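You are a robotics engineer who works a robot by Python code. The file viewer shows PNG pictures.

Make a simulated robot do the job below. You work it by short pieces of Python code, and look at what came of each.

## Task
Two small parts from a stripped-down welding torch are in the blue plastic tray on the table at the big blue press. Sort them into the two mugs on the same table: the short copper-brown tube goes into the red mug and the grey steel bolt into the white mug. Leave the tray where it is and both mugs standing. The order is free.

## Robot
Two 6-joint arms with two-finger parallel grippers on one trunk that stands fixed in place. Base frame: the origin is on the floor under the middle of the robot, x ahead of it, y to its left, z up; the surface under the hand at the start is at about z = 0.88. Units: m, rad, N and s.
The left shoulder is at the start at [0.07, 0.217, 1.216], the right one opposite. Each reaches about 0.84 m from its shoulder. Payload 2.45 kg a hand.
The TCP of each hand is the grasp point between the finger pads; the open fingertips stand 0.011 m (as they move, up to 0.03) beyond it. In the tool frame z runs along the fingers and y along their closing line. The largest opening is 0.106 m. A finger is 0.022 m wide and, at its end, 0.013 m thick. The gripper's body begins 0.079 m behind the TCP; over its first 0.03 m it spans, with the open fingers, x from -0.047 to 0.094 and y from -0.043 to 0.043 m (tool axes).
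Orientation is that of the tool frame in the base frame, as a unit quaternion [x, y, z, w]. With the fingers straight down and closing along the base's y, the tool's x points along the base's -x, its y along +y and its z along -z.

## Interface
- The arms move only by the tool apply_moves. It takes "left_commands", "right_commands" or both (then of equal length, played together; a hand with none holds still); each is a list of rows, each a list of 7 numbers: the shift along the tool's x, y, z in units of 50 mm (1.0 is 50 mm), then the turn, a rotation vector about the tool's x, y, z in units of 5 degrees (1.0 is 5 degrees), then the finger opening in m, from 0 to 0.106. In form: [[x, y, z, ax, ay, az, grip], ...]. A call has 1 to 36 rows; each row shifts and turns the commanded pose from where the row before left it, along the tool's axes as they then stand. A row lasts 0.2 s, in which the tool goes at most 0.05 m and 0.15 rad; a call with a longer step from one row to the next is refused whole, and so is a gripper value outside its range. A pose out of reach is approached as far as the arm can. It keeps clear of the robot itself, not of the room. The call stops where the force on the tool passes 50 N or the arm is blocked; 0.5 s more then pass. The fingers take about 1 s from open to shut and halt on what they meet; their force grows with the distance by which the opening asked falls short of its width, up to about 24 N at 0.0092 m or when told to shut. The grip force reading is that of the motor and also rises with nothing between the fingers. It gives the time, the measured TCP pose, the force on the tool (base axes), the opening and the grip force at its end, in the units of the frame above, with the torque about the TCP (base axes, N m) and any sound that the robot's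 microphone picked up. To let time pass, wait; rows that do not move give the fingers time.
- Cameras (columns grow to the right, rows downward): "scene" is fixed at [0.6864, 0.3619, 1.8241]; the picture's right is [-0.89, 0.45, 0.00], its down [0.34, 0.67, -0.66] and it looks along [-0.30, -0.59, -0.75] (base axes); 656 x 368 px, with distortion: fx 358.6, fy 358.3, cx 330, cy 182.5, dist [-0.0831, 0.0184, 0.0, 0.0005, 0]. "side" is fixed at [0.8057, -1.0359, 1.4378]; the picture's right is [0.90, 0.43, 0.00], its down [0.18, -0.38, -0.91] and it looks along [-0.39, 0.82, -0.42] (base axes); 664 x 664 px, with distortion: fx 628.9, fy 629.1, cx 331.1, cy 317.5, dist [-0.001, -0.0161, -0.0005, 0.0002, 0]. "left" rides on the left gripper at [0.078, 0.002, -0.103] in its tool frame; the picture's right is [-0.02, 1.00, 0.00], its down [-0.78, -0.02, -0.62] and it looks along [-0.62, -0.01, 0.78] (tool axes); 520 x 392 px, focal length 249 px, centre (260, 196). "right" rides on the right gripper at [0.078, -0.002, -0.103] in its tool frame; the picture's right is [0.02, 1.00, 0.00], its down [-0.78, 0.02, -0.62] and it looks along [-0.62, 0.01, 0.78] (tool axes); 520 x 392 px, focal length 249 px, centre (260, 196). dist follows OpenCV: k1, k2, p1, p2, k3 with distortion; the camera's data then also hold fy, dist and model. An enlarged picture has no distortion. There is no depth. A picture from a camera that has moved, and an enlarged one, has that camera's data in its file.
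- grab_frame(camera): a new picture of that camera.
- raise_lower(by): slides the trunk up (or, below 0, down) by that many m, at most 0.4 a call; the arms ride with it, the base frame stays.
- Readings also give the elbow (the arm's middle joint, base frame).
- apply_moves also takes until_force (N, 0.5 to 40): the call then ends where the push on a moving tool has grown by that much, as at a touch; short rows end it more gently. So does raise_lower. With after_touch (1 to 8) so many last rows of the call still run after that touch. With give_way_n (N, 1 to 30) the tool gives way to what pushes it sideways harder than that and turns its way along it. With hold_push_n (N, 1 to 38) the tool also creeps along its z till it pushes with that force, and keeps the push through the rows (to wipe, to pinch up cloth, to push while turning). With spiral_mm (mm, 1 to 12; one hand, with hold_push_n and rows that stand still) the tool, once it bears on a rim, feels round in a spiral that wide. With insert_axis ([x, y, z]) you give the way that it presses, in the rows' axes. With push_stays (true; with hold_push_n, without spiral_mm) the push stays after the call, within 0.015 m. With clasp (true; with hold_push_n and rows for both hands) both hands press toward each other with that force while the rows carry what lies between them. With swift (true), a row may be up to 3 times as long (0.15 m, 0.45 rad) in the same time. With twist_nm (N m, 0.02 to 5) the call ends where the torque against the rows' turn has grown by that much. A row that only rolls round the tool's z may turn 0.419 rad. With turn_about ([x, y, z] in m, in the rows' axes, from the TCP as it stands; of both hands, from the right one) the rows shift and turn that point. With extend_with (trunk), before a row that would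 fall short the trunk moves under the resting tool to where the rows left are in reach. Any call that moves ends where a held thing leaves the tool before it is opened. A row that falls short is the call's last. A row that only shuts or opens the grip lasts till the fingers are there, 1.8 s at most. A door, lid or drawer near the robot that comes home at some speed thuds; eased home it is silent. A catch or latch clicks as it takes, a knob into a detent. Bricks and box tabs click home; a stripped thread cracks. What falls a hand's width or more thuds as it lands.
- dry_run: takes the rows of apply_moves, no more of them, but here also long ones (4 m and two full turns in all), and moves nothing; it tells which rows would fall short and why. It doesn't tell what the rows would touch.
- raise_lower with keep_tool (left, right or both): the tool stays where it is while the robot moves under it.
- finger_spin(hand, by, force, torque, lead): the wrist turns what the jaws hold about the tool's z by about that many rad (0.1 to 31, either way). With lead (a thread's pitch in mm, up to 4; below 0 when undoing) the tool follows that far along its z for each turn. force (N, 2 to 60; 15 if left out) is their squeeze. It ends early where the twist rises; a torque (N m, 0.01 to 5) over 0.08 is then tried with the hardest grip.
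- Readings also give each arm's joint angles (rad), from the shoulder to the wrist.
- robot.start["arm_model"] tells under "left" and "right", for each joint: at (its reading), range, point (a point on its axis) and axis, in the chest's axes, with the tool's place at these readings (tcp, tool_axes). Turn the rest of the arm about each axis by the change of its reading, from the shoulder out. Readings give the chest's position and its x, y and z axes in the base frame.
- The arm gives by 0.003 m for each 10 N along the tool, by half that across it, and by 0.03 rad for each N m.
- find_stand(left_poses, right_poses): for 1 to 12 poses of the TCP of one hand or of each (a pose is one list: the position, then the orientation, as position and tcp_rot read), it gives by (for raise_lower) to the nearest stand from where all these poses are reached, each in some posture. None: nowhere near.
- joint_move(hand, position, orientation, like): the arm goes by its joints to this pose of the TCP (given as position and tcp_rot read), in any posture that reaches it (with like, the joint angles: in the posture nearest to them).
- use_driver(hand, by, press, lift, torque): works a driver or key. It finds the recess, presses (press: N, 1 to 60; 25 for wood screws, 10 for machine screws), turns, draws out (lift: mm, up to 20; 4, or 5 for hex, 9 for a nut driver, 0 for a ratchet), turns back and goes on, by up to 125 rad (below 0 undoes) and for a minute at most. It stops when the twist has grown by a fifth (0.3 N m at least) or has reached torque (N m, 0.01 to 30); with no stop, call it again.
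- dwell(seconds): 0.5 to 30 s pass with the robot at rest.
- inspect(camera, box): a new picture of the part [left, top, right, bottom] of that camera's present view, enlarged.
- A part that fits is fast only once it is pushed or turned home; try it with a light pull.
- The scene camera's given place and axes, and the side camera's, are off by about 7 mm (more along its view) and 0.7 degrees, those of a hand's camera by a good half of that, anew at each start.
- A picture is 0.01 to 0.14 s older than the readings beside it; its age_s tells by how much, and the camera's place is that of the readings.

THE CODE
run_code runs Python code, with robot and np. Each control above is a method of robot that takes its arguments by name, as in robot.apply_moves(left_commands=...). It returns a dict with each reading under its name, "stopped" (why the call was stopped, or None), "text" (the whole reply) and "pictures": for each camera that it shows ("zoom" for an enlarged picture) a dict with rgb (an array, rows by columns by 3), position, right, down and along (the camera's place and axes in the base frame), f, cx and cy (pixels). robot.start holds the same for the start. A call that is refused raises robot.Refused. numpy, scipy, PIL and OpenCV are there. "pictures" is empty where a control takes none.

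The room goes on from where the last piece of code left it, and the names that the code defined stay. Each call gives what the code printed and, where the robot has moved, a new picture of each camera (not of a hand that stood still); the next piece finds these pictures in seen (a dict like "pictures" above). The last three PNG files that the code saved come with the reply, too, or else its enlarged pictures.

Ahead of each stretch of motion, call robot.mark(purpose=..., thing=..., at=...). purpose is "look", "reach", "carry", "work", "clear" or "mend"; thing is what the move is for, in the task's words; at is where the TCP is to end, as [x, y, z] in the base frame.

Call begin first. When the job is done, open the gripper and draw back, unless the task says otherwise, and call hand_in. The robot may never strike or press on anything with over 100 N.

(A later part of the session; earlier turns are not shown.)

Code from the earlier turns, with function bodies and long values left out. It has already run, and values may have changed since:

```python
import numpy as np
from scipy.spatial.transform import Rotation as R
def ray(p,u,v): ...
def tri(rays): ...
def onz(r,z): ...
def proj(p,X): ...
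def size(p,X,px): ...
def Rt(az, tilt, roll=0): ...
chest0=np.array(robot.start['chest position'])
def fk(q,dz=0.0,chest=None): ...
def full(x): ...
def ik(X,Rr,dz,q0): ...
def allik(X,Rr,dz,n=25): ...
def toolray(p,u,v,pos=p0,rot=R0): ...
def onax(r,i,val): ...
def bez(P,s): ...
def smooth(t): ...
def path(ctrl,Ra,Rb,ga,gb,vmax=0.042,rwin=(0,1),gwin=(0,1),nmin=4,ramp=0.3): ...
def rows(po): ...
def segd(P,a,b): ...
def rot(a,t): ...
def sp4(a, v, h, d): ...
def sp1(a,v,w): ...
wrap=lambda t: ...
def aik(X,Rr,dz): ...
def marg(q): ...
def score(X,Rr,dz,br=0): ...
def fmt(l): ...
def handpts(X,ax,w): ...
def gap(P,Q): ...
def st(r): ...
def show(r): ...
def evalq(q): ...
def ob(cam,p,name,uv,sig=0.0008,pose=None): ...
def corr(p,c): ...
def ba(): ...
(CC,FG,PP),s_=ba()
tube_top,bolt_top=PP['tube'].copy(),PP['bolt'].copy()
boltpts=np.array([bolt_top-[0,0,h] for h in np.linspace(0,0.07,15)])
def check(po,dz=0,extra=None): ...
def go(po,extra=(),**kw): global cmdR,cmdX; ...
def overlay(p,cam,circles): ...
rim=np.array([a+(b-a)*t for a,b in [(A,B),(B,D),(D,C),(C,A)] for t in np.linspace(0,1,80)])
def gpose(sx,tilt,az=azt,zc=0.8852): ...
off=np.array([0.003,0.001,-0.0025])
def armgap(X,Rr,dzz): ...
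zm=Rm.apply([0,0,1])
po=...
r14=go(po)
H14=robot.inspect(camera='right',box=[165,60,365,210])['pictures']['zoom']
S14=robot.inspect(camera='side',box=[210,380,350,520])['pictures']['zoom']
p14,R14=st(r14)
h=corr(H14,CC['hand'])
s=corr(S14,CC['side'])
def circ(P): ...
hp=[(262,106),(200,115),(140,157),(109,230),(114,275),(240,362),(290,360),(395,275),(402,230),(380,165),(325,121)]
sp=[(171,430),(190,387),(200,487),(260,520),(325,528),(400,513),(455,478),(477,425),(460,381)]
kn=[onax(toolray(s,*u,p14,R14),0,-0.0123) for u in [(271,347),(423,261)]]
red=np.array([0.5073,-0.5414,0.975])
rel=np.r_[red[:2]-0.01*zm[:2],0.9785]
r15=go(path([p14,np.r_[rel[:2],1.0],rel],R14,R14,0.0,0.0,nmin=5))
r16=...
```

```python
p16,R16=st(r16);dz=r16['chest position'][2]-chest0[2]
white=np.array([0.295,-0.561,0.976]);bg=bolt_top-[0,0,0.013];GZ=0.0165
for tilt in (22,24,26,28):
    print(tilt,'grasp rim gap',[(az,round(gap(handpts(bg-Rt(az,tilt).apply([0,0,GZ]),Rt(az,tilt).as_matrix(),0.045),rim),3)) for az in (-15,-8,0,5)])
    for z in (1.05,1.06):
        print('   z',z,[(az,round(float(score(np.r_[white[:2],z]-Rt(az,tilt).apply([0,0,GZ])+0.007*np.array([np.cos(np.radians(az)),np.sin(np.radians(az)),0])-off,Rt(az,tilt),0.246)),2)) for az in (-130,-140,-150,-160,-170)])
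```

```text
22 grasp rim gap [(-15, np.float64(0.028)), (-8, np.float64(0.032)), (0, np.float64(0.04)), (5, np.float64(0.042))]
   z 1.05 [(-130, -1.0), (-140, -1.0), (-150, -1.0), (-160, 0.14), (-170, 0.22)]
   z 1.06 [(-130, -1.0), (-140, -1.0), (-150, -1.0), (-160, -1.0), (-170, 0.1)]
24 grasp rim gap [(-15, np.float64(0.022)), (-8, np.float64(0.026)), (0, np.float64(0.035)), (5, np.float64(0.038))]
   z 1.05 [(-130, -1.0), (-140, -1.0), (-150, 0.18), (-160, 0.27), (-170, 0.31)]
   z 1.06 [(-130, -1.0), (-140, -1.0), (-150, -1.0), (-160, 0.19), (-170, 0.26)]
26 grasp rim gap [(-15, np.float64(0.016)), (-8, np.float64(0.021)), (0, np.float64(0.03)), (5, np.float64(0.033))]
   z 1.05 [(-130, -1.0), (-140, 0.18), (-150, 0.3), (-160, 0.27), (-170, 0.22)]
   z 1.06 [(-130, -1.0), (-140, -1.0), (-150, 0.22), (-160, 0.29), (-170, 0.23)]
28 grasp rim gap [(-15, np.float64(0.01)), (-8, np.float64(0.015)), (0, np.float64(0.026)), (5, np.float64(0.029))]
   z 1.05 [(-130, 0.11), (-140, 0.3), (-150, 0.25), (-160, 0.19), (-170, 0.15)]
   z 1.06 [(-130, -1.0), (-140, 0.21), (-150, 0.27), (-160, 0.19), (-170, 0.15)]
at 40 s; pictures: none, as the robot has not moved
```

```python
Rb=Rt(-2,24);gb=bg-Rb.apply([0,0,GZ])
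poB=path([p16,p16+[0,0,0.07],p16+[-0.005,-0.01,0.13],p16+[0.06,0.09,0.13],gb+[-0.01,-0.005,0.17],gb+[0,0.003,0.08],gb],R16,Rb,0.03,0.046,rwin=(0.08,0.7),gwin=(0.25,0.45),vmax=0.038,ramp=0.4)
check(poB,dz,lambda X,Rr,H:'bolt %.3f'%(gap(H,boltpts)-0.009))
print(robot.dry_run(right_commands=rows(poB))['text'])
Rw=Rt(-153,26);fw=np.array([np.cos(np.radians(-153)),np.sin(np.radians(-153)),0])
hovW=np.r_[white[:2],1.05]+0.007*fw-Rw.apply([0,0,GZ]);relW=hovW-[0,0,0.09]
def carry(a,Ra,n=30):
    ctrl=[a,a+[-0.01,-0.01,0.055],np.array([0.55,-0.38,1.13]),hovW+[0.10,0.09,0.005],hovW]
    ss=np.linspace(0,1,400);pts=np.array([bez(ctrl,s) for s in ss]);L=np.r_[0,np.cumsum(np.linalg.norm(np.diff(pts,axis=0),axis=1))]
    v=smooth(ss/0.3)*smooth((1-ss)/0.35)*0.9+0.1;c=np.r_[0,np.cumsum((v[1:]+v[:-1])/2)];c/=c[-1]
    e0=(Ra*Rb.inv()).as_rotvec();out=[]
    for x in np.interp(np.arange(n+1)/n,ss,c):
        y=0.5*x+0.5*float(smooth(x))
        out.append((np.array([np.interp(x*L[-1],L,pts[:,i]) for i in range(3)]),R.from_rotvec(e0*(1-x))*Rt(-2-151*y,24+2*x),0.0))
    return out
poW=carry(gb+[0,0,0.121],Rb)
check(poW+[(hovW-[0,0,h_],Rw,0) for h_ in (0.03,0.06,0.09)],0.246,lambda X,Rr,H:'boltlow %.3f rim %.3f'%((X+Rr.apply([0,0,GZ]))[2]-0.057,gap((X+Rr.apply([0,0,GZ])-[0,0,0.057])[None],rim)))
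print(np.abs(np.array(rows(poW))).max(0),max(np.linalg.norm(r[3:6]) for r in rows(poW))*np.radians(5))
```

```text
[ 0.505 -0.542  0.977] g 0.030 [ 0.46  0.78  1.15  0.69 -1.67  0.06] rim: arm 0.218 hand 0.131 | mug arm 0.121 | low 0.946 bolt 0.286
[ 0.505 -0.542  0.981] g 0.030 [ 0.47  0.79  1.16  0.7  -1.68  0.06] rim: arm 0.221 hand 0.133 | mug arm 0.125 | low 0.950 bolt 0.287
[ 0.505 -0.542  0.988] g 0.030 [ 0.47  0.8   1.17  0.7  -1.7   0.06] rim: arm 0.226 hand 0.136 | mug arm 0.129 | low 0.957 bolt 0.288
[ 0.505 -0.542  1.   ] g 0.030 [ 0.48  0.81  1.19  0.71 -1.72  0.07] rim: arm 0.235 hand 0.137 | mug arm 0.135 | low 0.969 bolt 0.289
[ 0.506 -0.541  1.017] g 0.030 [ 0.5   0.82  1.22  0.73 -1.76  0.08] rim: arm 0.248 hand 0.136 | mug arm 0.142 | low 0.987 bolt 0.292
[ 0.509 -0.536  1.041] g 0.030 [ 0.52  0.83  1.25  0.73 -1.81  0.1 ] rim: arm 0.264 hand 0.135 | mug arm 0.152 | low 1.010 bolt 0.290
[ 0.52  -0.522  1.064] g 0.030 [ 0.56  0.82  1.3   0.72 -1.85  0.11] rim: arm 0.273 hand 0.120 | mug arm 0.160 | low 1.033 bolt 0.278
[ 0.537 -0.497  1.081] g 0.031 [ 0.59  0.77  1.36  0.69 -1.87  0.12] rim: arm 0.266 hand 0.097 | mug arm 0.163 | low 1.049 bolt 0.254
[ 0.558 -0.468  1.09 ] g 0.038 [ 0.61  0.71  1.41  0.64 -1.86  0.11] rim: arm 0.250 hand 0.073 | mug arm 0.164 | low 1.058 bolt 0.222
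[ 0.58  -0.437  1.094] g 0.044 [ 0.62  0.63  1.45  0.58 -1.83  0.09] rim: arm 0.229 hand 0.058 | mug arm 0.166 | low 1.061 bolt 0.190
[ 0.603 -0.407  1.094] g 0.046 [ 0.63  0.54  1.47  0.5  -1.79  0.05] rim: arm 0.207 hand 0.054 | mug arm 0.173 | low 1.061 bolt 0.160
[ 0.625 -0.377  1.09 ] g 0.046 [ 0.65  0.44  1.46  0.41 -1.74  0.01] rim: arm 0.184 hand 0.049 | mug arm 0.186 | low 1.057 bolt 0.132
[ 0.647 -0.347  1.081] g 0.046 [ 0.67  0.34  1.42  0.32 -1.69 -0.02] rim: arm 0.163 hand 0.055 | mug arm 0.204 | low 1.048 bolt 0.106
[ 0.668 -0.32   1.066] g 0.046 [ 0.71  0.25  1.33  0.23 -1.63 -0.03] rim: arm 0.147 hand 0.076 | mug arm 0.227 | low 1.033 bolt 0.079
[ 0.685 -0.299  1.045] g 0.046 [ 0.74  0.18  1.23  0.16 -1.55 -0.03] rim: arm 0.135 hand 0.091 | mug arm 0.245 | low 1.011 bolt 0.053
[ 0.695 -0.286  1.02 ] g 0.046 [ 0.75  0.14  1.14  0.12 -1.47 -0.03] rim: arm 0.124 hand 0.079 | mug arm 0.250 | low 0.987 bolt 0.030
[ 0.7   -0.281  0.997] g 0.046 [ 0.75  0.13  1.07  0.11 -1.4  -0.03] rim: arm 0.114 hand 0.060 | mug arm 0.245 | low 0.964 bolt 0.017
[ 0.701 -0.279  0.979] g 0.046 [ 0.74  0.12  1.02  0.1  -1.35 -0.03] rim: arm 0.105 hand 0.048 | mug arm 0.240 | low 0.946 bolt 0.015
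[ 0.702 -0.279  0.967] g 0.046 [ 0.74  0.12  0.99  0.1  -1.31 -0.03] rim: arm 0.098 hand 0.040 | mug arm 0.236 | low 0.934 bolt 0.015
[ 0.702 -0.28   0.96 ] g 0.046 [ 0.74  0.12  0.97  0.1  -1.29 -0.03] rim: arm 0.094 hand 0.035 | mug arm 0.233 | low 0.927 bolt 0.015
[ 0.702 -0.28   0.956] g 0.046 [ 0.74  0.12  0.96  0.1  -1.28 -0.03] rim: arm 0.092 hand 0.032 | mug arm 0.231 | low 0.923 bolt 0.015
every row is in reach
[ 0.702 -0.28   1.077] g 0.000 [ 0.74  0.12  0.96  0.1  -1.28 -0.03] rim: arm 0.211 hand 0.133 | mug arm 0.308 | low 1.044 boltlow 1.005 rim 0.150
[ 0.701 -0.28   1.08 ] g 0.000 [ 0.73  0.12  0.97  0.1  -1.29 -0.03] rim: arm 0.212 hand 0.135 | mug arm 0.309 | low 1.047 boltlow 1.008 rim 0.151
[ 0.7   -0.281  1.083] g 0.000 [ 0.73  0.12  0.99  0.1  -1.3  -0.01] rim: arm 0.214 hand 0.138 | mug arm 0.311 | low 1.050 boltlow 1.011 rim 0.153
[ 0.697 -0.284  1.089] g 0.000 [ 0.72  0.12  1.02  0.09 -1.32  0.01] rim: arm 0.215 hand 0.143 | mug arm 0.312 | low 1.056 boltlow 1.017 rim 0.150
[ 0.691 -0.288  1.095] g 0.000 [ 0.7   0.13  1.08  0.09 -1.36  0.04] rim: arm 0.217 hand 0.139 | mug arm 0.313 | low 1.062 boltlow 1.023 rim 0.144
[ 0.681 -0.294  1.102] g 0.000 [ 0.66  0.14  1.15  0.08 -1.4   0.09] rim: arm 0.218 hand 0.131 | mug arm 0.313 | low 1.068 boltlow 1.030 rim 0.133
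[ 0.668 -0.303  1.107] g 0.000 [ 0.62  0.16  1.24  0.07 -1.44  0.15] rim: arm 0.219 hand 0.120 | mug arm 0.307 | low 1.074 boltlow 1.035 rim 0.119
[ 0.652 -0.314  1.111] g 0.000 [ 0.57  0.18  1.33  0.05 -1.49  0.24] rim: arm 0.220 hand 0.107 | mug arm 0.298 | low 1.078 boltlow 1.039 rim 0.101
[ 0.633 -0.326  1.113] g 0.000 [ 0.51  0.2   1.42  0.03 -1.53  0.34] rim: arm 0.221 hand 0.093 | mug arm 0.289 | low 1.080 boltlow 1.041 rim 0.081
[ 0.613 -0.339  1.114] g 0.000 [ 0.46  0.22  1.5   0.01 -1.58  0.47] rim: arm 0.223 hand 0.081 | mug arm 0.282 | low 1.081 boltlow 1.042 rim 0.061
[ 0.593 -0.352  1.113] g 0.000 [ 0.41  0.24  1.56 -0.02 -1.62  0.6 ] rim: arm 0.226 hand 0.073 | mug arm 0.276 | low 1.080 boltlow 1.041 rim 0.042
[ 0.573 -0.365  1.112] g 0.000 [ 0.37  0.27  1.61 -0.04 -1.67  0.73] rim: arm 0.228 hand 0.071 | mug arm 0.271 | low 1.079 boltlow 1.040 rim 0.032
[ 0.552 -0.377  1.11 ] g 0.000 [ 0.34  0.29  1.65 -0.06 -1.72  0.87] rim: arm 0.230 hand 0.069 | mug arm 0.266 | low 1.077 boltlow 1.038 rim 0.037
[ 0.532 -0.39   1.107] g 0.000 [ 0.3   0.32  1.68 -0.07 -1.77  1.01] rim: arm 0.232 hand 0.073 | mug arm 0.261 | low 1.074 boltlow 1.035 rim 0.053
[ 0.512 -0.403  1.104] g 0.000 [ 0.28  0.35  1.7  -0.06 -1.81  1.16] rim: arm 0.234 hand 0.084 | mug arm 0.256 | low 1.071 boltlow 1.032 rim 0.074
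[ 0.492 -0.416  1.1  ] g 0.000 [ 0.25  0.39  1.71 -0.04 -1.86  1.31] rim: arm 0.236 hand 0.099 | mug arm 0.251 | low 1.067 boltlow 1.028 rim 0.096
[ 0.472 -0.429  1.097] g 0.000 [ 0.22  0.44  1.71 -0.01 -1.91  1.46] rim: arm 0.238 hand 0.118 | mug arm 0.245 | low 1.063 boltlow 1.025 rim 0.119
[ 0.453 -0.443  1.093] g 0.000 [ 0.2   0.49  1.71  0.05 -1.95  1.62] rim: arm 0.241 hand 0.138 | mug arm 0.240 | low 1.059 boltlow 1.021 rim 0.142
[ 0.433 -0.456  1.088] g 0.000 [ 0.17  0.55  1.7   0.12 -1.98  1.78] rim: arm 0.245 hand 0.139 | mug arm 0.234 | low 1.055 boltlow 1.017 rim 0.165
[ 0.414 -0.469  1.084] g 0.000 [ 0.14  0.62  1.69  0.21 -2.    1.93] rim: arm 0.248 hand 0.141 | mug arm 0.229 | low 1.051 boltlow 1.012 rim 0.189
[ 0.394 -0.483  1.08 ] g 0.000 [ 0.1   0.7   1.68  0.32 -2.    2.09] rim: arm 0.251 hand 0.146 | mug arm 0.225 | low 1.047 boltlow 1.008 rim 0.212
[ 0.375 -0.497  1.076] g 0.000 [ 0.06  0.77  1.67  0.43 -1.99  2.23] rim: arm 0.256 hand 0.156 | mug arm 0.222 | low 1.043 boltlow 1.005 rim 0.235
[ 0.358 -0.51   1.073] g 0.000 [ 0.01  0.85  1.65  0.54 -1.96  2.36] rim: arm 0.263 hand 0.165 | mug arm 0.219 | low 1.040 boltlow 1.001 rim 0.256
[ 0.342 -0.522  1.07 ] g 0.000 [-0.04  0.93  1.64  0.65 -1.93  2.46] rim: arm 0.271 hand 0.175 | mug arm 0.216 | low 1.037 boltlow 0.999 rim 0.275
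[ 0.329 -0.532  1.068] g 0.000 [-0.09  1.    1.63  0.74 -1.89  2.54] rim: arm 0.280 hand 0.186 | mug arm 0.213 | low 1.035 boltlow 0.996 rim 0.292
[ 0.318 -0.541  1.067] g 0.000 [-0.14  1.06  1.61  0.82 -1.84  2.6 ] rim: arm 0.288 hand 0.196 | mug arm 0.210 | low 1.034 boltlow 0.995 rim 0.306
[ 0.31  -0.548  1.066] g 0.000 [-0.18  1.11  1.61  0.89 -1.8   2.64] rim: arm 0.295 hand 0.204 | mug arm 0.207 | low 1.033 boltlow 0.994 rim 0.316
[ 0.304 -0.553  1.065] g 0.000 [-0.21  1.15  1.6   0.93 -1.77  2.66] rim: arm 0.300 hand 0.211 | mug arm 0.205 | low 1.032 boltlow 0.994 rim 0.324
[ 0.3   -0.557  1.065] g 0.000 [-0.24  1.17  1.59  0.97 -1.75  2.68] rim: arm 0.304 hand 0.215 | mug arm 0.203 | low 1.032 boltlow 0.993 rim 0.330
[ 0.297 -0.559  1.065] g 0.000 [-0.25  1.19  1.59  0.99 -1.73  2.69] rim: arm 0.306 hand 0.218 | mug arm 0.202 | low 1.032 boltlow 0.993 rim 0.333
[ 0.295 -0.561  1.065] g 0.000 [-0.27  1.21  1.59  1.01 -1.72  2.7 ] rim: arm 0.308 hand 0.221 | mug arm 0.201 | low 1.032 boltlow 0.993 rim 0.336
[ 0.295 -0.561  1.035] g 0.000 [-0.2   1.06  1.52  0.85 -1.74  2.63] rim: arm 0.287 hand 0.205 | mug arm 0.173 | low 1.002 boltlow 0.963 rim 0.339
[ 0.295 -0.561  1.005] g 0.000 [-0.15  0.95  1.44  0.72 -1.73  2.57] rim: arm 0.267 hand 0.194 | mug arm 0.145 | low 0.972 boltlow 0.933 rim 0.344
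[ 0.295 -0.561  0.975] g 0.000 [-0.1   0.85  1.35  0.62 -1.69  2.51] rim: arm 0.249 hand 0.186 | mug arm 0.118 | low 0.942 boltlow 0.903 rim 0.352
[0.3559 0.4776 0.2545 0.7508 0.0188 1.6112 0.    ] 0.15512686626030095
at 40 s; pictures: scene, side
```

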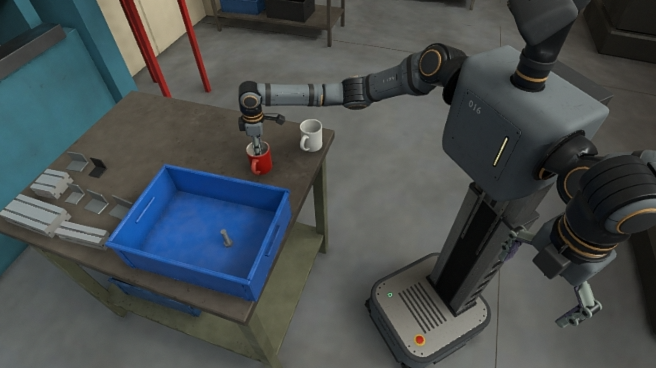

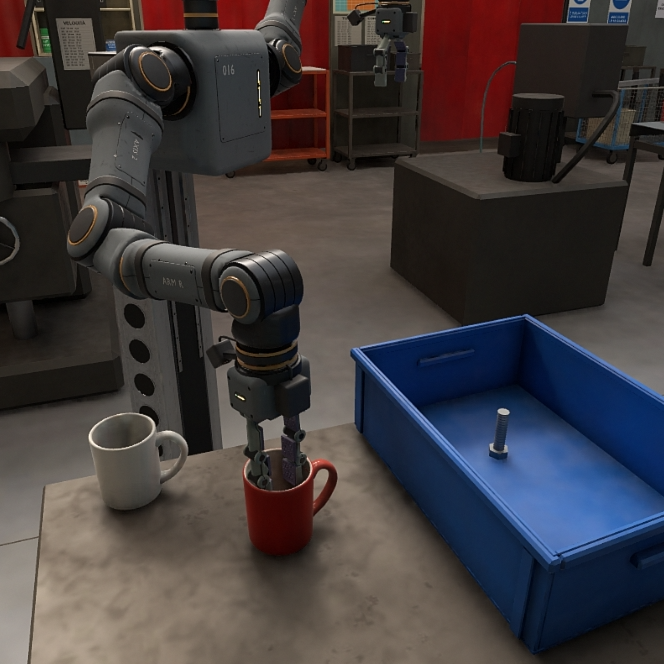

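```python
robot.mark(purpose='reach',thing='grey steel bolt',at=gb.tolist())
r17=go(poB)
H17=robot.inspect(camera='right',box=[175,90,355,225])['pictures']['zoom']
S17=robot.inspect(camera='side',box=[440,360,560,480])['pictures']['zoom']
```

```text
stopped None
time_s: 44.8
right_position: [0.7039, -0.2776, 0.9572]
right_tcp_rot: [0.02, 0.978, -0.007, 0.208]
right_ft_force: [0.2, 0.2, -0.3]
right_wrist_torque: [0.0, 0.01, -0.02]
right_width: 0.0456
right_finger_force: 0.0
right_joint angles: [0.731, 0.115, 0.0, 0.972, 0.096, -1.285, -0.026]
right_elbow: [0.2869, -0.2484, 1.1439]
right joints allow a turn about the tool's z of: [2.967, -2.967]
trunk travel left (down, up): [-0.816, 0.124]
chest position: [0.0036, 0.0, 1.3423]
chest axes: [[1.0, 0.0, -0.0026], [0.0, 1.0, -0.0005], [0.0026, 0.0005, 1.0]]
err [0.0021 0.0021 0.001 ] [-0.0054 -0.0001 -0.0071]
at 45 s; pictures: scene, right, side, 202_zoom.png, 203_zoom.png
```

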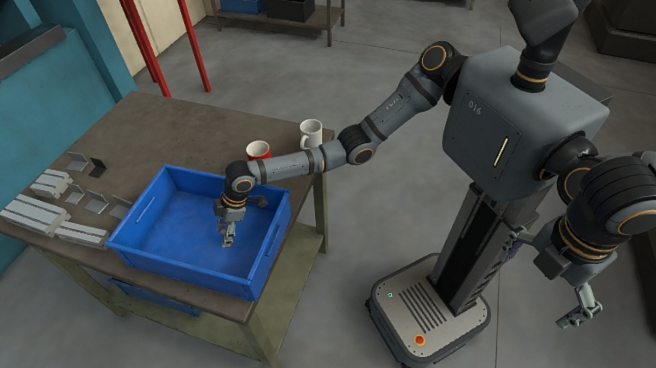

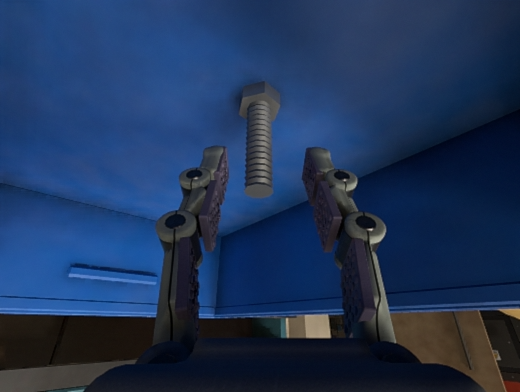

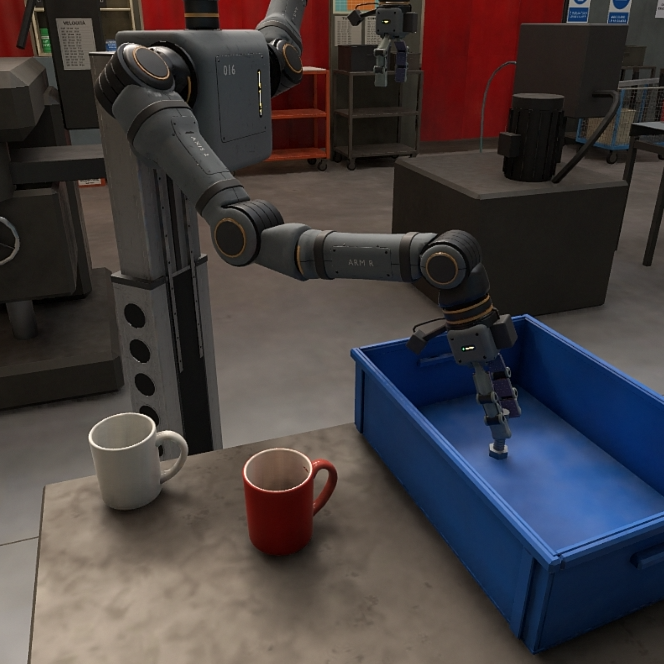

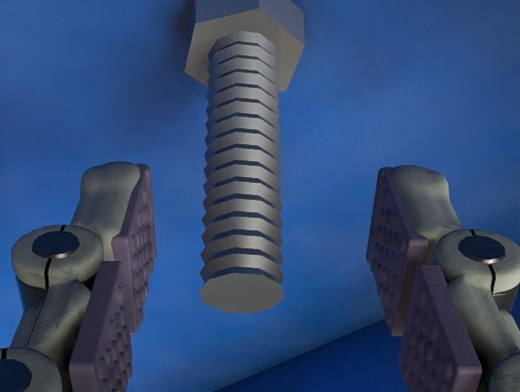

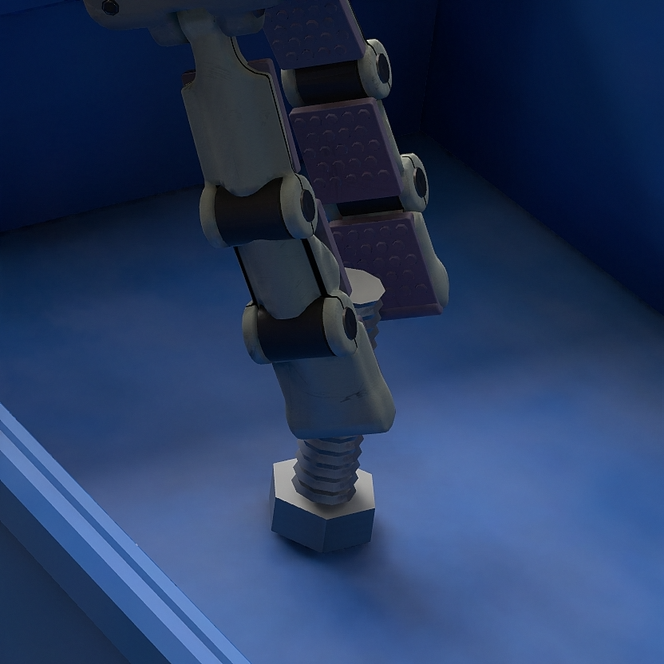

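```python
p17,R17=st(r17);t_=p17+R17.apply([0.0015,-0.0032,0.0012])
robot.mark(purpose='reach',thing='grey steel bolt',at=t_.tolist())
r18=go([(p17,R17,0.046),(p17+0.7*(t_-p17),R17,0.04),(t_,R17,0.033),(t_,R17,0.0)])
H18=robot.inspect(camera='right',box=[175,75,355,210])['pictures']['zoom']
S18=robot.inspect(camera='side',box=[440,360,560,480])['pictures']['zoom']
```

```text
stopped None
time_s: 46.3
right_position: [0.7024, -0.2836, 0.9552]
right_tcp_rot: [0.019, 0.978, -0.006, 0.208]
right_ft_force: [-0.3, 0.8, 0.8]
right_wrist_torque: [0.01, -0.04, 0.0]
right_width: 0.0158
right_finger_force: 23.6
right_joint angles: [0.728, 0.126, 0.0, 0.97, 0.105, -1.281, -0.033]
right_elbow: [0.291, -0.2552, 1.1421]
right joints allow a turn about the tool's z of: [2.967, -2.967]
trunk travel left (down, up): [-0.816, 0.124]
chest position: [0.0036, 0.0, 1.3423]
chest axes: [[1.0, 0.0, -0.0026], [0.0, 1.0, -0.0005], [0.0026, 0.0005, 1.0]]
err [-0.0005 -0.0028 -0.0003] [ 0.0015 -0.      0.0024]
at 46 s; pictures: scene, right, side, 206_zoom.png, 207_zoom.png
```

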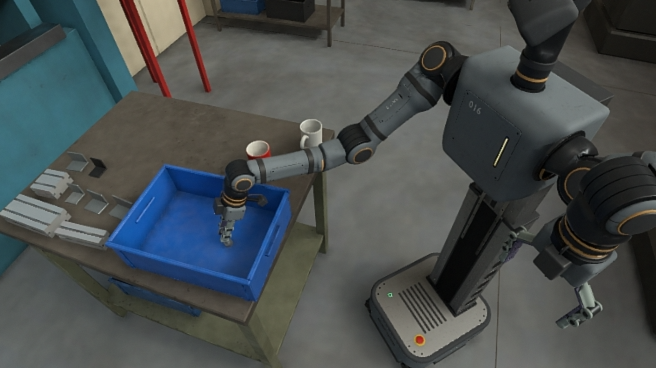

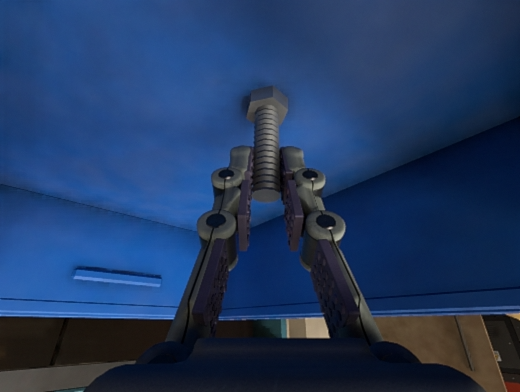

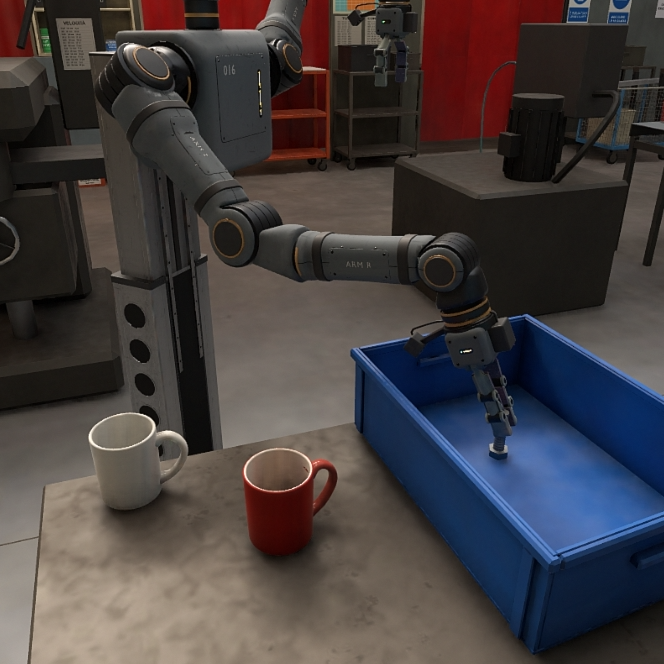

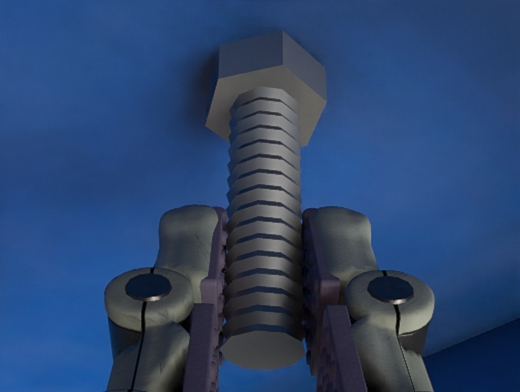

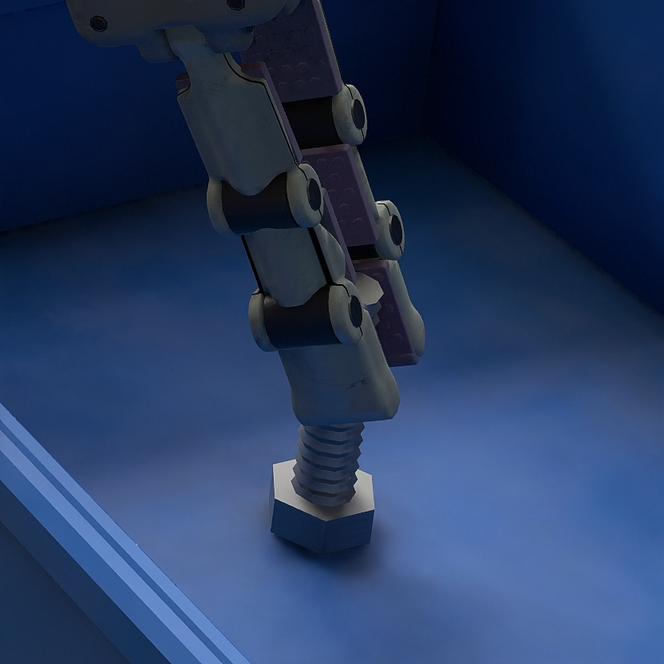

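```python
p18,R18=st(r18);bb=R18.inv().apply(np.r_[bolt_top[:2],0.8837]-p18);print('bolt bottom in tool',bb)
robot.mark(purpose='carry',thing='grey steel bolt',at=relW.tolist())
r19=robot.raise_lower(by=0.122);show(r19);dz=r19['chest position'][2]-chest0[2]
H19=robot.inspect(camera='right',box=[175,75,355,210])['pictures']['zoom']
def carry(a,Ra,n,c2,c3,dip,pw):
    ctrl=[a,a+[-0.01,-0.01,0.05],np.array(c2),hovW+c3,hovW]
    ss=np.linspace(0,1,200);pts=np.array([bez(ctrl,s) for s in ss]);L=np.r_[0,np.cumsum(np.linalg.norm(np.diff(pts,axis=0),axis=1))]
    v=smooth(ss/0.25)*smooth((1-ss)/0.35)*0.9+0.1;c=np.r_[0,np.cumsum((v[1:]+v[:-1])/2)];c/=c[-1]
    e0=(Ra*Rb.inv()).as_rotvec();out=[]
    for x in np.interp(np.arange(n+1)/n,ss,c):
        out.append((np.array([np.interp(x*L[-1],L,pts[:,i]) for i in range(3)]),R.from_rotvec(e0*(1-x))*Rt(-2-151*x**pw,24+2*x-dip*np.sin(np.pi*x)**2),0.0))
    return out
a,Ra=st(r19)
for c2,c3 in [([0.55,-0.38,1.14],[0.10,0.09,0.005]),([0.58,-0.41,1.14],[0.14,0.07,0.008])]:
  for dip in (0,5,9):
    for pw in (1.0,1.2):
        po=carry(a,Ra,30,c2,c3,dip,pw);Q=np.array([aik(X-off,Rr,dz)[0] for X,Rr,g in po]);Bb=np.array([X+Rr.apply(bb) for X,Rr,g in po])
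        print(c2,dip,pw,'q5min %.2f q1max %.2f rim %.3f red %.3f step %.3f'%(Q[:,5].min(),Q[:,1].max(),gap(Bb,rim),gap(Bb,red[None]),max(np.linalg.norm(r[3:6]) for r in rows(po))*np.radians(5)),(Bb[-1]-white).round(3))
```

```text
bolt bottom in tool [0.0237 0.0042 0.0677]
stopped None
time_s: 48.4
right_position: [0.7016, -0.2838, 1.0757]
right_tcp_rot: [0.019, 0.978, -0.006, 0.208]
right_ft_force: [-0.4, -0.3, -1.0]
right_wrist_torque: [0.01, 0.03, -0.02]
right_width: 0.0158
right_finger_force: 24.3
right_joint angles: [0.728, 0.126, 0.0, 0.969, 0.105, -1.278, -0.033]
right_elbow: [0.2893, -0.2539, 1.2654]
trunk travel left (down, up): [-0.938, 0.002]
chest position: [0.0035, 0.0018, 1.4636]
chest axes: [[1.0, 0.0, -0.003], [0.0, 1.0, -0.0007], [0.003, 0.0007, 1.0]]
[0.55, -0.38, 1.14] 0 1.0 q5min -1.96 q1max 1.24 rim 0.034 red 0.114 step 0.120 [-0.005 -0.007  0.018]
[0.55, -0.38, 1.14] 0 1.2 q5min -1.92 q1max 1.24 rim 0.034 red 0.114 step 0.135 [-0.005 -0.007  0.018]
[0.55, -0.38, 1.14] 5 1.0 q5min -1.93 q1max 1.24 rim 0.033 red 0.117 step 0.121 [-0.005 -0.007  0.018]
[0.55, -0.38, 1.14] 5 1.2 q5min -1.88 q1max 1.24 rim 0.033 red 0.117 step 0.136 [-0.005 -0.007  0.018]
[0.55, -0.38, 1.14] 9 1.0 q5min -1.90 q1max 1.24 rim 0.033 red 0.119 step 0.122 [-0.005 -0.007  0.018]
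[0.55, -0.38, 1.14] 9 1.2 q5min -1.85 q1max 1.24 rim 0.033 red 0.119 step 0.138 [-0.005 -0.007  0.018]
[0.58, -0.41, 1.14] 0 1.0 q5min -1.93 q1max 1.24 rim 0.035 red 0.090 step 0.120 [-0.005 -0.007  0.018]
[0.58, -0.41, 1.14] 0 1.2 q5min -1.89 q1max 1.24 rim 0.035 red 0.089 step 0.135 [-0.005 -0.007  0.018]
[0.58, -0.41, 1.14] 5 1.0 q5min -1.90 q1max 1.24 rim 0.035 red 0.093 step 0.121 [-0.005 -0.007  0.018]
[0.58, -0.41, 1.14] 5 1.2 q5min -1.86 q1max 1.24 rim 0.035 red 0.093 step 0.136 [-0.005 -0.007  0.018]
[0.58, -0.41, 1.14] 9 1.0 q5min -1.88 q1max 1.24 rim 0.034 red 0.095 step 0.122 [-0.005 -0.007  0.018]
[0.58, -0.41, 1.14] 9 1.2 q5min -1.84 q1max 1.24 rim 0.035 red 0.095 step 0.138 [-0.005 -0.007  0.018]
at 48 s; pictures: scene, right, left, side, 210_zoom.png
```

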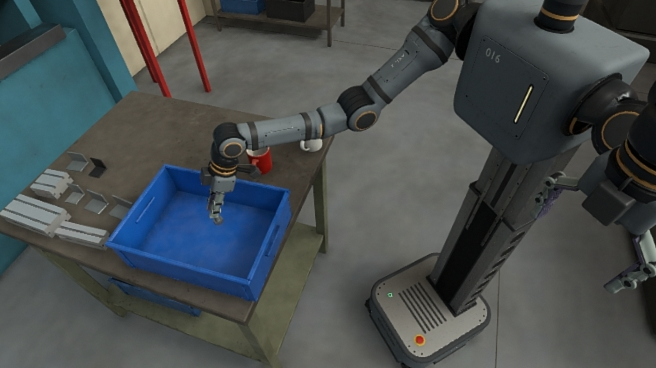

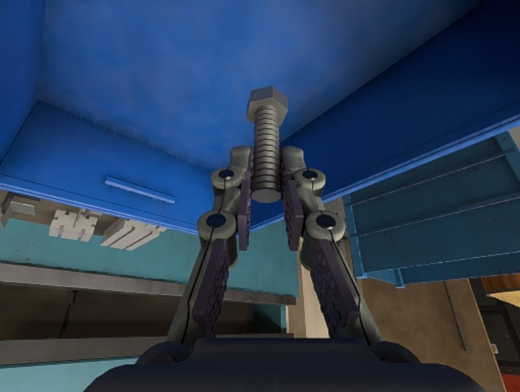

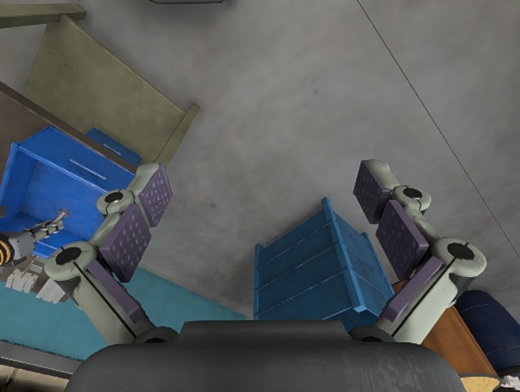

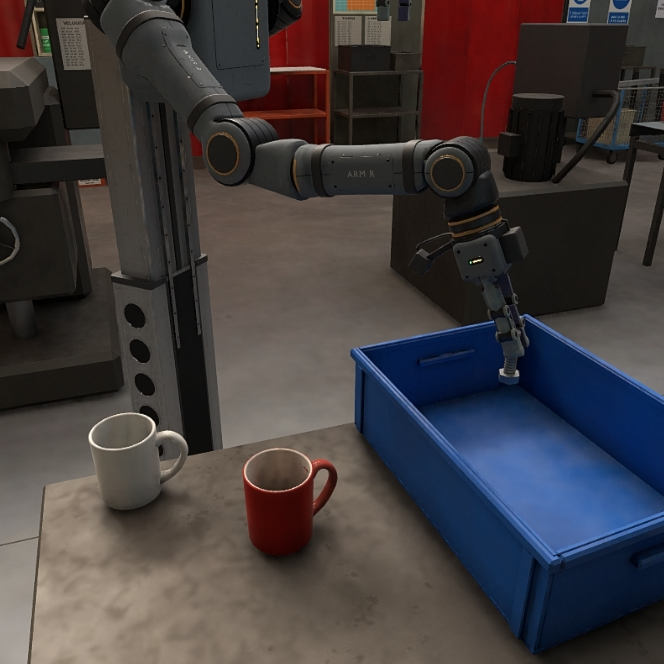

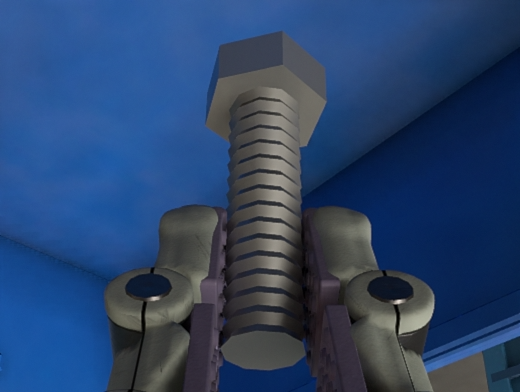

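```python
po=carry(a,Ra,30,[0.58,-0.41,1.14],[0.14,0.07,0.012],4,1.15)
d=robot.dry_run(right_commands=rows(po))['text'];print(d)
d2=robot.dry_run(right_commands=rows(po+[(hovW-[0,0,h_],Rw,0.0) for h_ in (0.03,0.06,0.09)]))['text'];print(d2)
if d.startswith('every') and d2.startswith('every'):
    robot.mark(purpose='carry',thing='grey steel bolt',at=relW.tolist())
    r20=go(po)
    H20=robot.inspect(camera='right',box=[165,10,365,160])['pictures']['zoom']
    S20=robot.inspect(camera='side',box=[40,320,210,490])['pictures']['zoom']
```

```text
every row is in reach
every row is in reach
stopped None
time_s: 55.4
right_position: [0.2976, -0.5614, 1.0655]
right_tcp_rot: [0.947, 0.23, -0.217, 0.053]
right_ft_force: [-0.5, 0.7, -1.4]
right_wrist_torque: [0.0, -0.01, -0.01]
right_width: 0.0158
right_finger_force: 23.4
right_joint angles: [-0.278, 1.218, 0.0, 1.59, 1.016, -1.703, 2.698]
right_elbow: [0.071, -0.495, 1.3601]
right joints allow a turn about the tool's z of: [0.175, -5.585]
trunk travel left (down, up): [-0.938, 0.002]
chest position: [0.0028, -0.0014, 1.4645]
chest axes: [[1.0, 0.0, -0.0015], [0.0, 1.0, 0.0009], [0.0015, -0.0009, 1.0]]
err [ 0.0024 -0.0005  0.0007] [ 0.0009 -0.003   0.0054]
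at 55 s; pictures: scene, right, side, 215_zoom.png, 216_zoom.png
```

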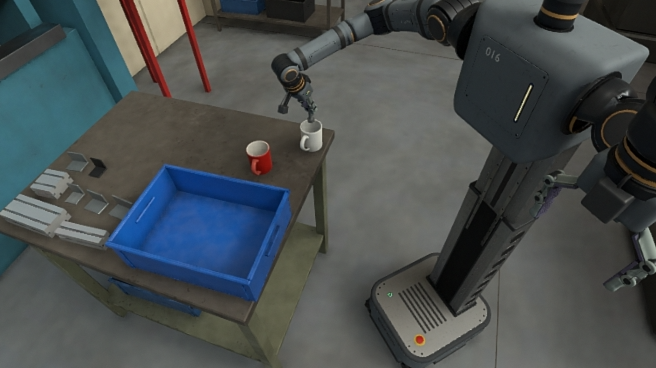

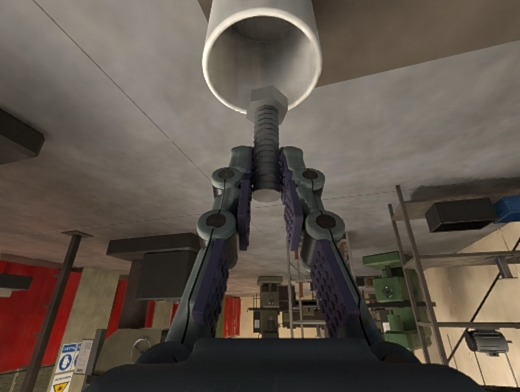

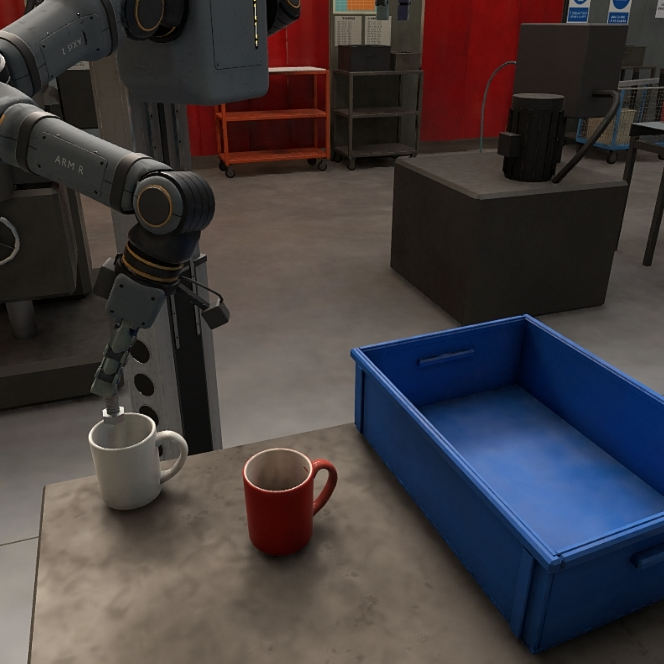

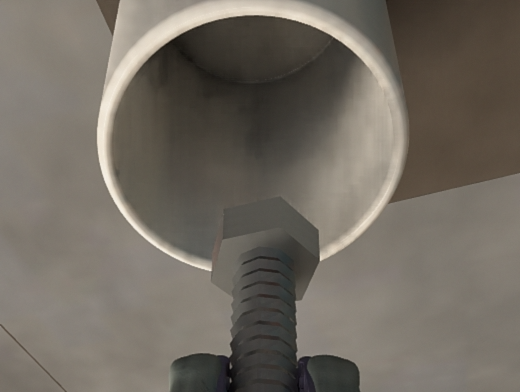

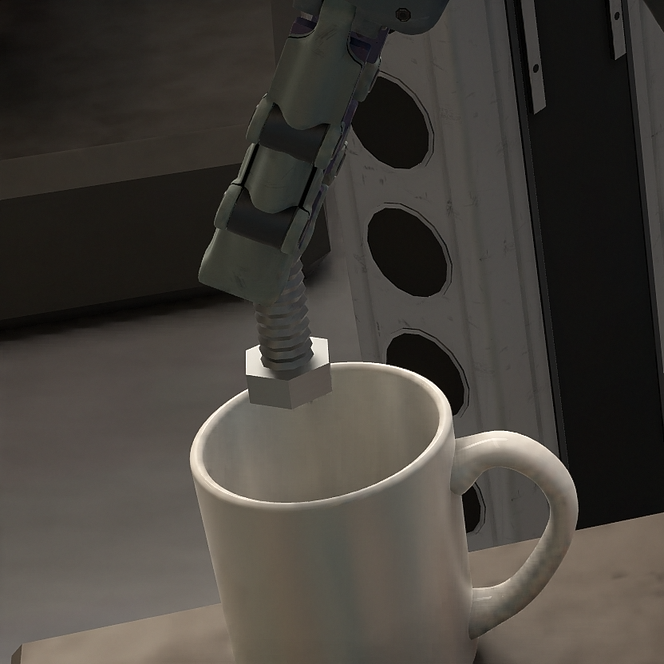

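```python
p20,R20=st(r20);h=corr(H20,CC['hand']);s=corr(S20,CC['side'])
hp=[(255,15),(190,28),(135,75),(112,145),(128,205),(175,248),(350,228),(385,182),(394,140),(375,75),(320,30)]
sp=[(202,458),(215,424),(215,484),(270,502),(340,495),(400,469),(439,420),(420,385),(370,369)]
for z in (0.972,0.974,0.976,0.978): print(z,circ([onz(ray(h,*u),z) for u in hp]),circ([onz(ray(s,*u),z) for u in sp]))
print('floor',[circ([onz(ray(h,*u),z) for u in [(175,48),(205,72),(255,83),(300,68),(331,41)]]) for z in (0.882,0.886)])
def fingerpts(w):
    L=[[x,s_*(w/2+0.0138),z] for s_ in(-1,1) for x in(-0.01,0.01) for z in np.linspace(-0.035,0.027,25)]
    for zc,yo in ((-0.0035,0.0123),(-0.0355,0.0133)):
        L+=[[x,s_*(w/2+yo+0.0083*np.cos(t)),zc+0.0083*np.sin(t)] for s_ in(-1,1) for x in(-0.0105,0.0105) for t in np.linspace(-1.5,1.5,9)]
    return np.array(L)
for tilt in (26,20,15):
  for zt in (0.975,0.968,0.96):
    Rr=Rt(-153,tilt);best=[]
    for f_ in np.arange(-0.006,0.007,0.001):
        P_=Rr.apply(fingerpts(0.021))+f_*fw+[0,0,zt];P_=P_[P_[:,2]<0.976];best.append((round(np.linalg.norm(P_[:,:2],axis=1).max(),4),round(f_,3)))
    print(tilt,zt,min(best),'bolt bottom',(Rr.apply(bb*[1,0,1])+[0,0,zt]).round(3),'margin %.2f'%score(np.r_[white[:2],zt]-off,Rr,dz))
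```

```text
0.972 (array([ 0.2935, -0.5618]), np.float64(0.03710595238205267), np.float64(0.0007990101373328284)) (array([ 0.2913, -0.5567]), np.float64(0.03643406024002593), np.float64(0.0004167701405263305))
0.974 (array([ 0.2949, -0.561 ]), np.float64(0.03661893138729363), np.float64(0.0007885230136561866)) (array([ 0.2936, -0.5588]), np.float64(0.03627535172965061), np.float64(0.000414954669849206))
0.976 (array([ 0.2963, -0.5603]), np.float64(0.03613191039252524), np.float64(0.000778035889972363)) (array([ 0.2958, -0.5609]), np.float64(0.03611664321928518), np.float64(0.0004131391991605837))
0.978 (array([ 0.2977, -0.5595]), np.float64(0.03564488939776736), np.float64(0.000767548766295971)) (array([ 0.2981, -0.563 ]), np.float64(0.03595793470891278), np.float64(0.0004113237284784563))
floor [(array([ 0.2932, -0.5616]), np.float64(0.03503386658116366), np.float64(0.00020166354026274896)), (array([ 0.2949, -0.5607]), np.float64(0.034455700531700044), np.float64(0.00019833547449583933))]
26 0.975 (np.float64(0.0327), np.float64(0.001)) bolt bottom [-0.007 -0.004  0.904] margin 0.32
26 0.968 (np.float64(0.0327), np.float64(0.001)) bolt bottom [-0.007 -0.004  0.897] margin 0.33
26 0.96 (np.float64(0.0327), np.float64(0.001)) bolt bottom [-0.007 -0.004  0.889] margin 0.34
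20 0.975 (np.float64(0.0324), np.float64(0.002)) bolt bottom [-0.001 -0.     0.903] margin 0.45
20 0.968 (np.float64(0.0327), np.float64(0.001)) bolt bottom [-0.001 -0.     0.896] margin 0.46
20 0.96 (np.float64(0.0327), np.float64(0.001)) bolt bottom [-0.001 -0.     0.888] margin 0.46
15 0.975 (np.float64(0.0321), np.float64(0.003)) bolt bottom [0.005 0.002 0.903] margin 0.50
15 0.968 (np.float64(0.0327), np.float64(0.001)) bolt bottom [0.005 0.002 0.896] margin 0.53
15 0.96 (np.float64(0.0327), np.float64(0.001)) bolt bottom [0.005 0.002 0.888] margin 0.57
at 55 s; pictures: none, as the robot has not moved
```

```python
white=np.array([0.2958,-0.5606,0.9755]);Rf=Rt(-153,24);xy=(white+0.001*fw)[:2]
robot.mark(purpose='carry',thing='grey steel bolt',at=[*xy.tolist(),0.956])
r21=go(path([p20,np.r_[xy,1.03],np.r_[xy,0.992]],R20,Rf,0.0,0.0,vmax=0.022,ramp=0.4))
p21,R21=st(r21)
if r21['stopped'] is None and np.linalg.norm(p21[:2]-xy)<0.004:
    c_=p21[:2]+0.7*(xy-p21[:2])
    r22=go([(p21,R21,0.0)]+[(np.r_[c_,z],R21,0.0) for z in (0.984,0.975,0.967,0.962,0.959,0.957,0.9555)],until_force=2.5)
H22=robot.inspect(camera='right',box=[155,100,375,265])['pictures']['zoom']
S22=robot.inspect(camera='side',box=[60,360,200,500])['pictures']['zoom']
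```

```text
stopped None
time_s: 56.9
right_position: [0.2939, -0.5607, 0.9908]
right_tcp_rot: [0.951, 0.229, -0.203, 0.05]
right_ft_force: [0.9, 0.1, -1.1]
right_wrist_torque: [0.02, -0.01, 0.0]
right_width: 0.0158
right_finger_force: 23.7
right_joint angles: [-0.18, 0.948, 0.0, 1.428, 0.742, -1.66, 2.571]
right_elbow: [0.0668, -0.4567, 1.2919]
right joints allow a turn about the tool's z of: [0.349, -5.585]
trunk travel left (down, up): [-0.938, 0.002]
chest position: [0.0026, -0.0012, 1.4645]
chest axes: [[1.0, 0.0, -0.0014], [0.0, 1.0, 0.0008], [0.0014, -0.0008, 1.0]]
err [-0.001   0.0004 -0.0012] [-0.0029  0.001   0.0018]
stopped None
time_s: 59.1
right_position: [0.2938, -0.5601, 0.9577]
right_tcp_rot: [0.951, 0.228, -0.203, 0.049]
right_ft_force: [-0.1, 0.3, -2.1]
right_wrist_torque: [-0.03, -0.01, 0.0]
right_width: 0.0158
right_finger_force: 23.9
right_joint angles: [-0.11, 0.838, 0.0, 1.312, 0.62, -1.625, 2.503]
right_elbow: [0.0779, -0.4379, 1.2629]
right joints allow a turn about the tool's z of: [0.349, -5.411]
trunk travel left (down, up): [-0.938, 0.002]
chest position: [0.0029, -0.0011, 1.4645]
chest axes: [[1.0, 0.0, -0.0016], [0.0, 1.0, 0.0007], [0.0016, -0.0007, 1.0]]
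err [-0.0008  0.0008  0.0022] [ 0.0015  0.0004 -0.0023]
at 59 s; pictures: scene, right, side, 220_zoom.png, 221_zoom.png
```

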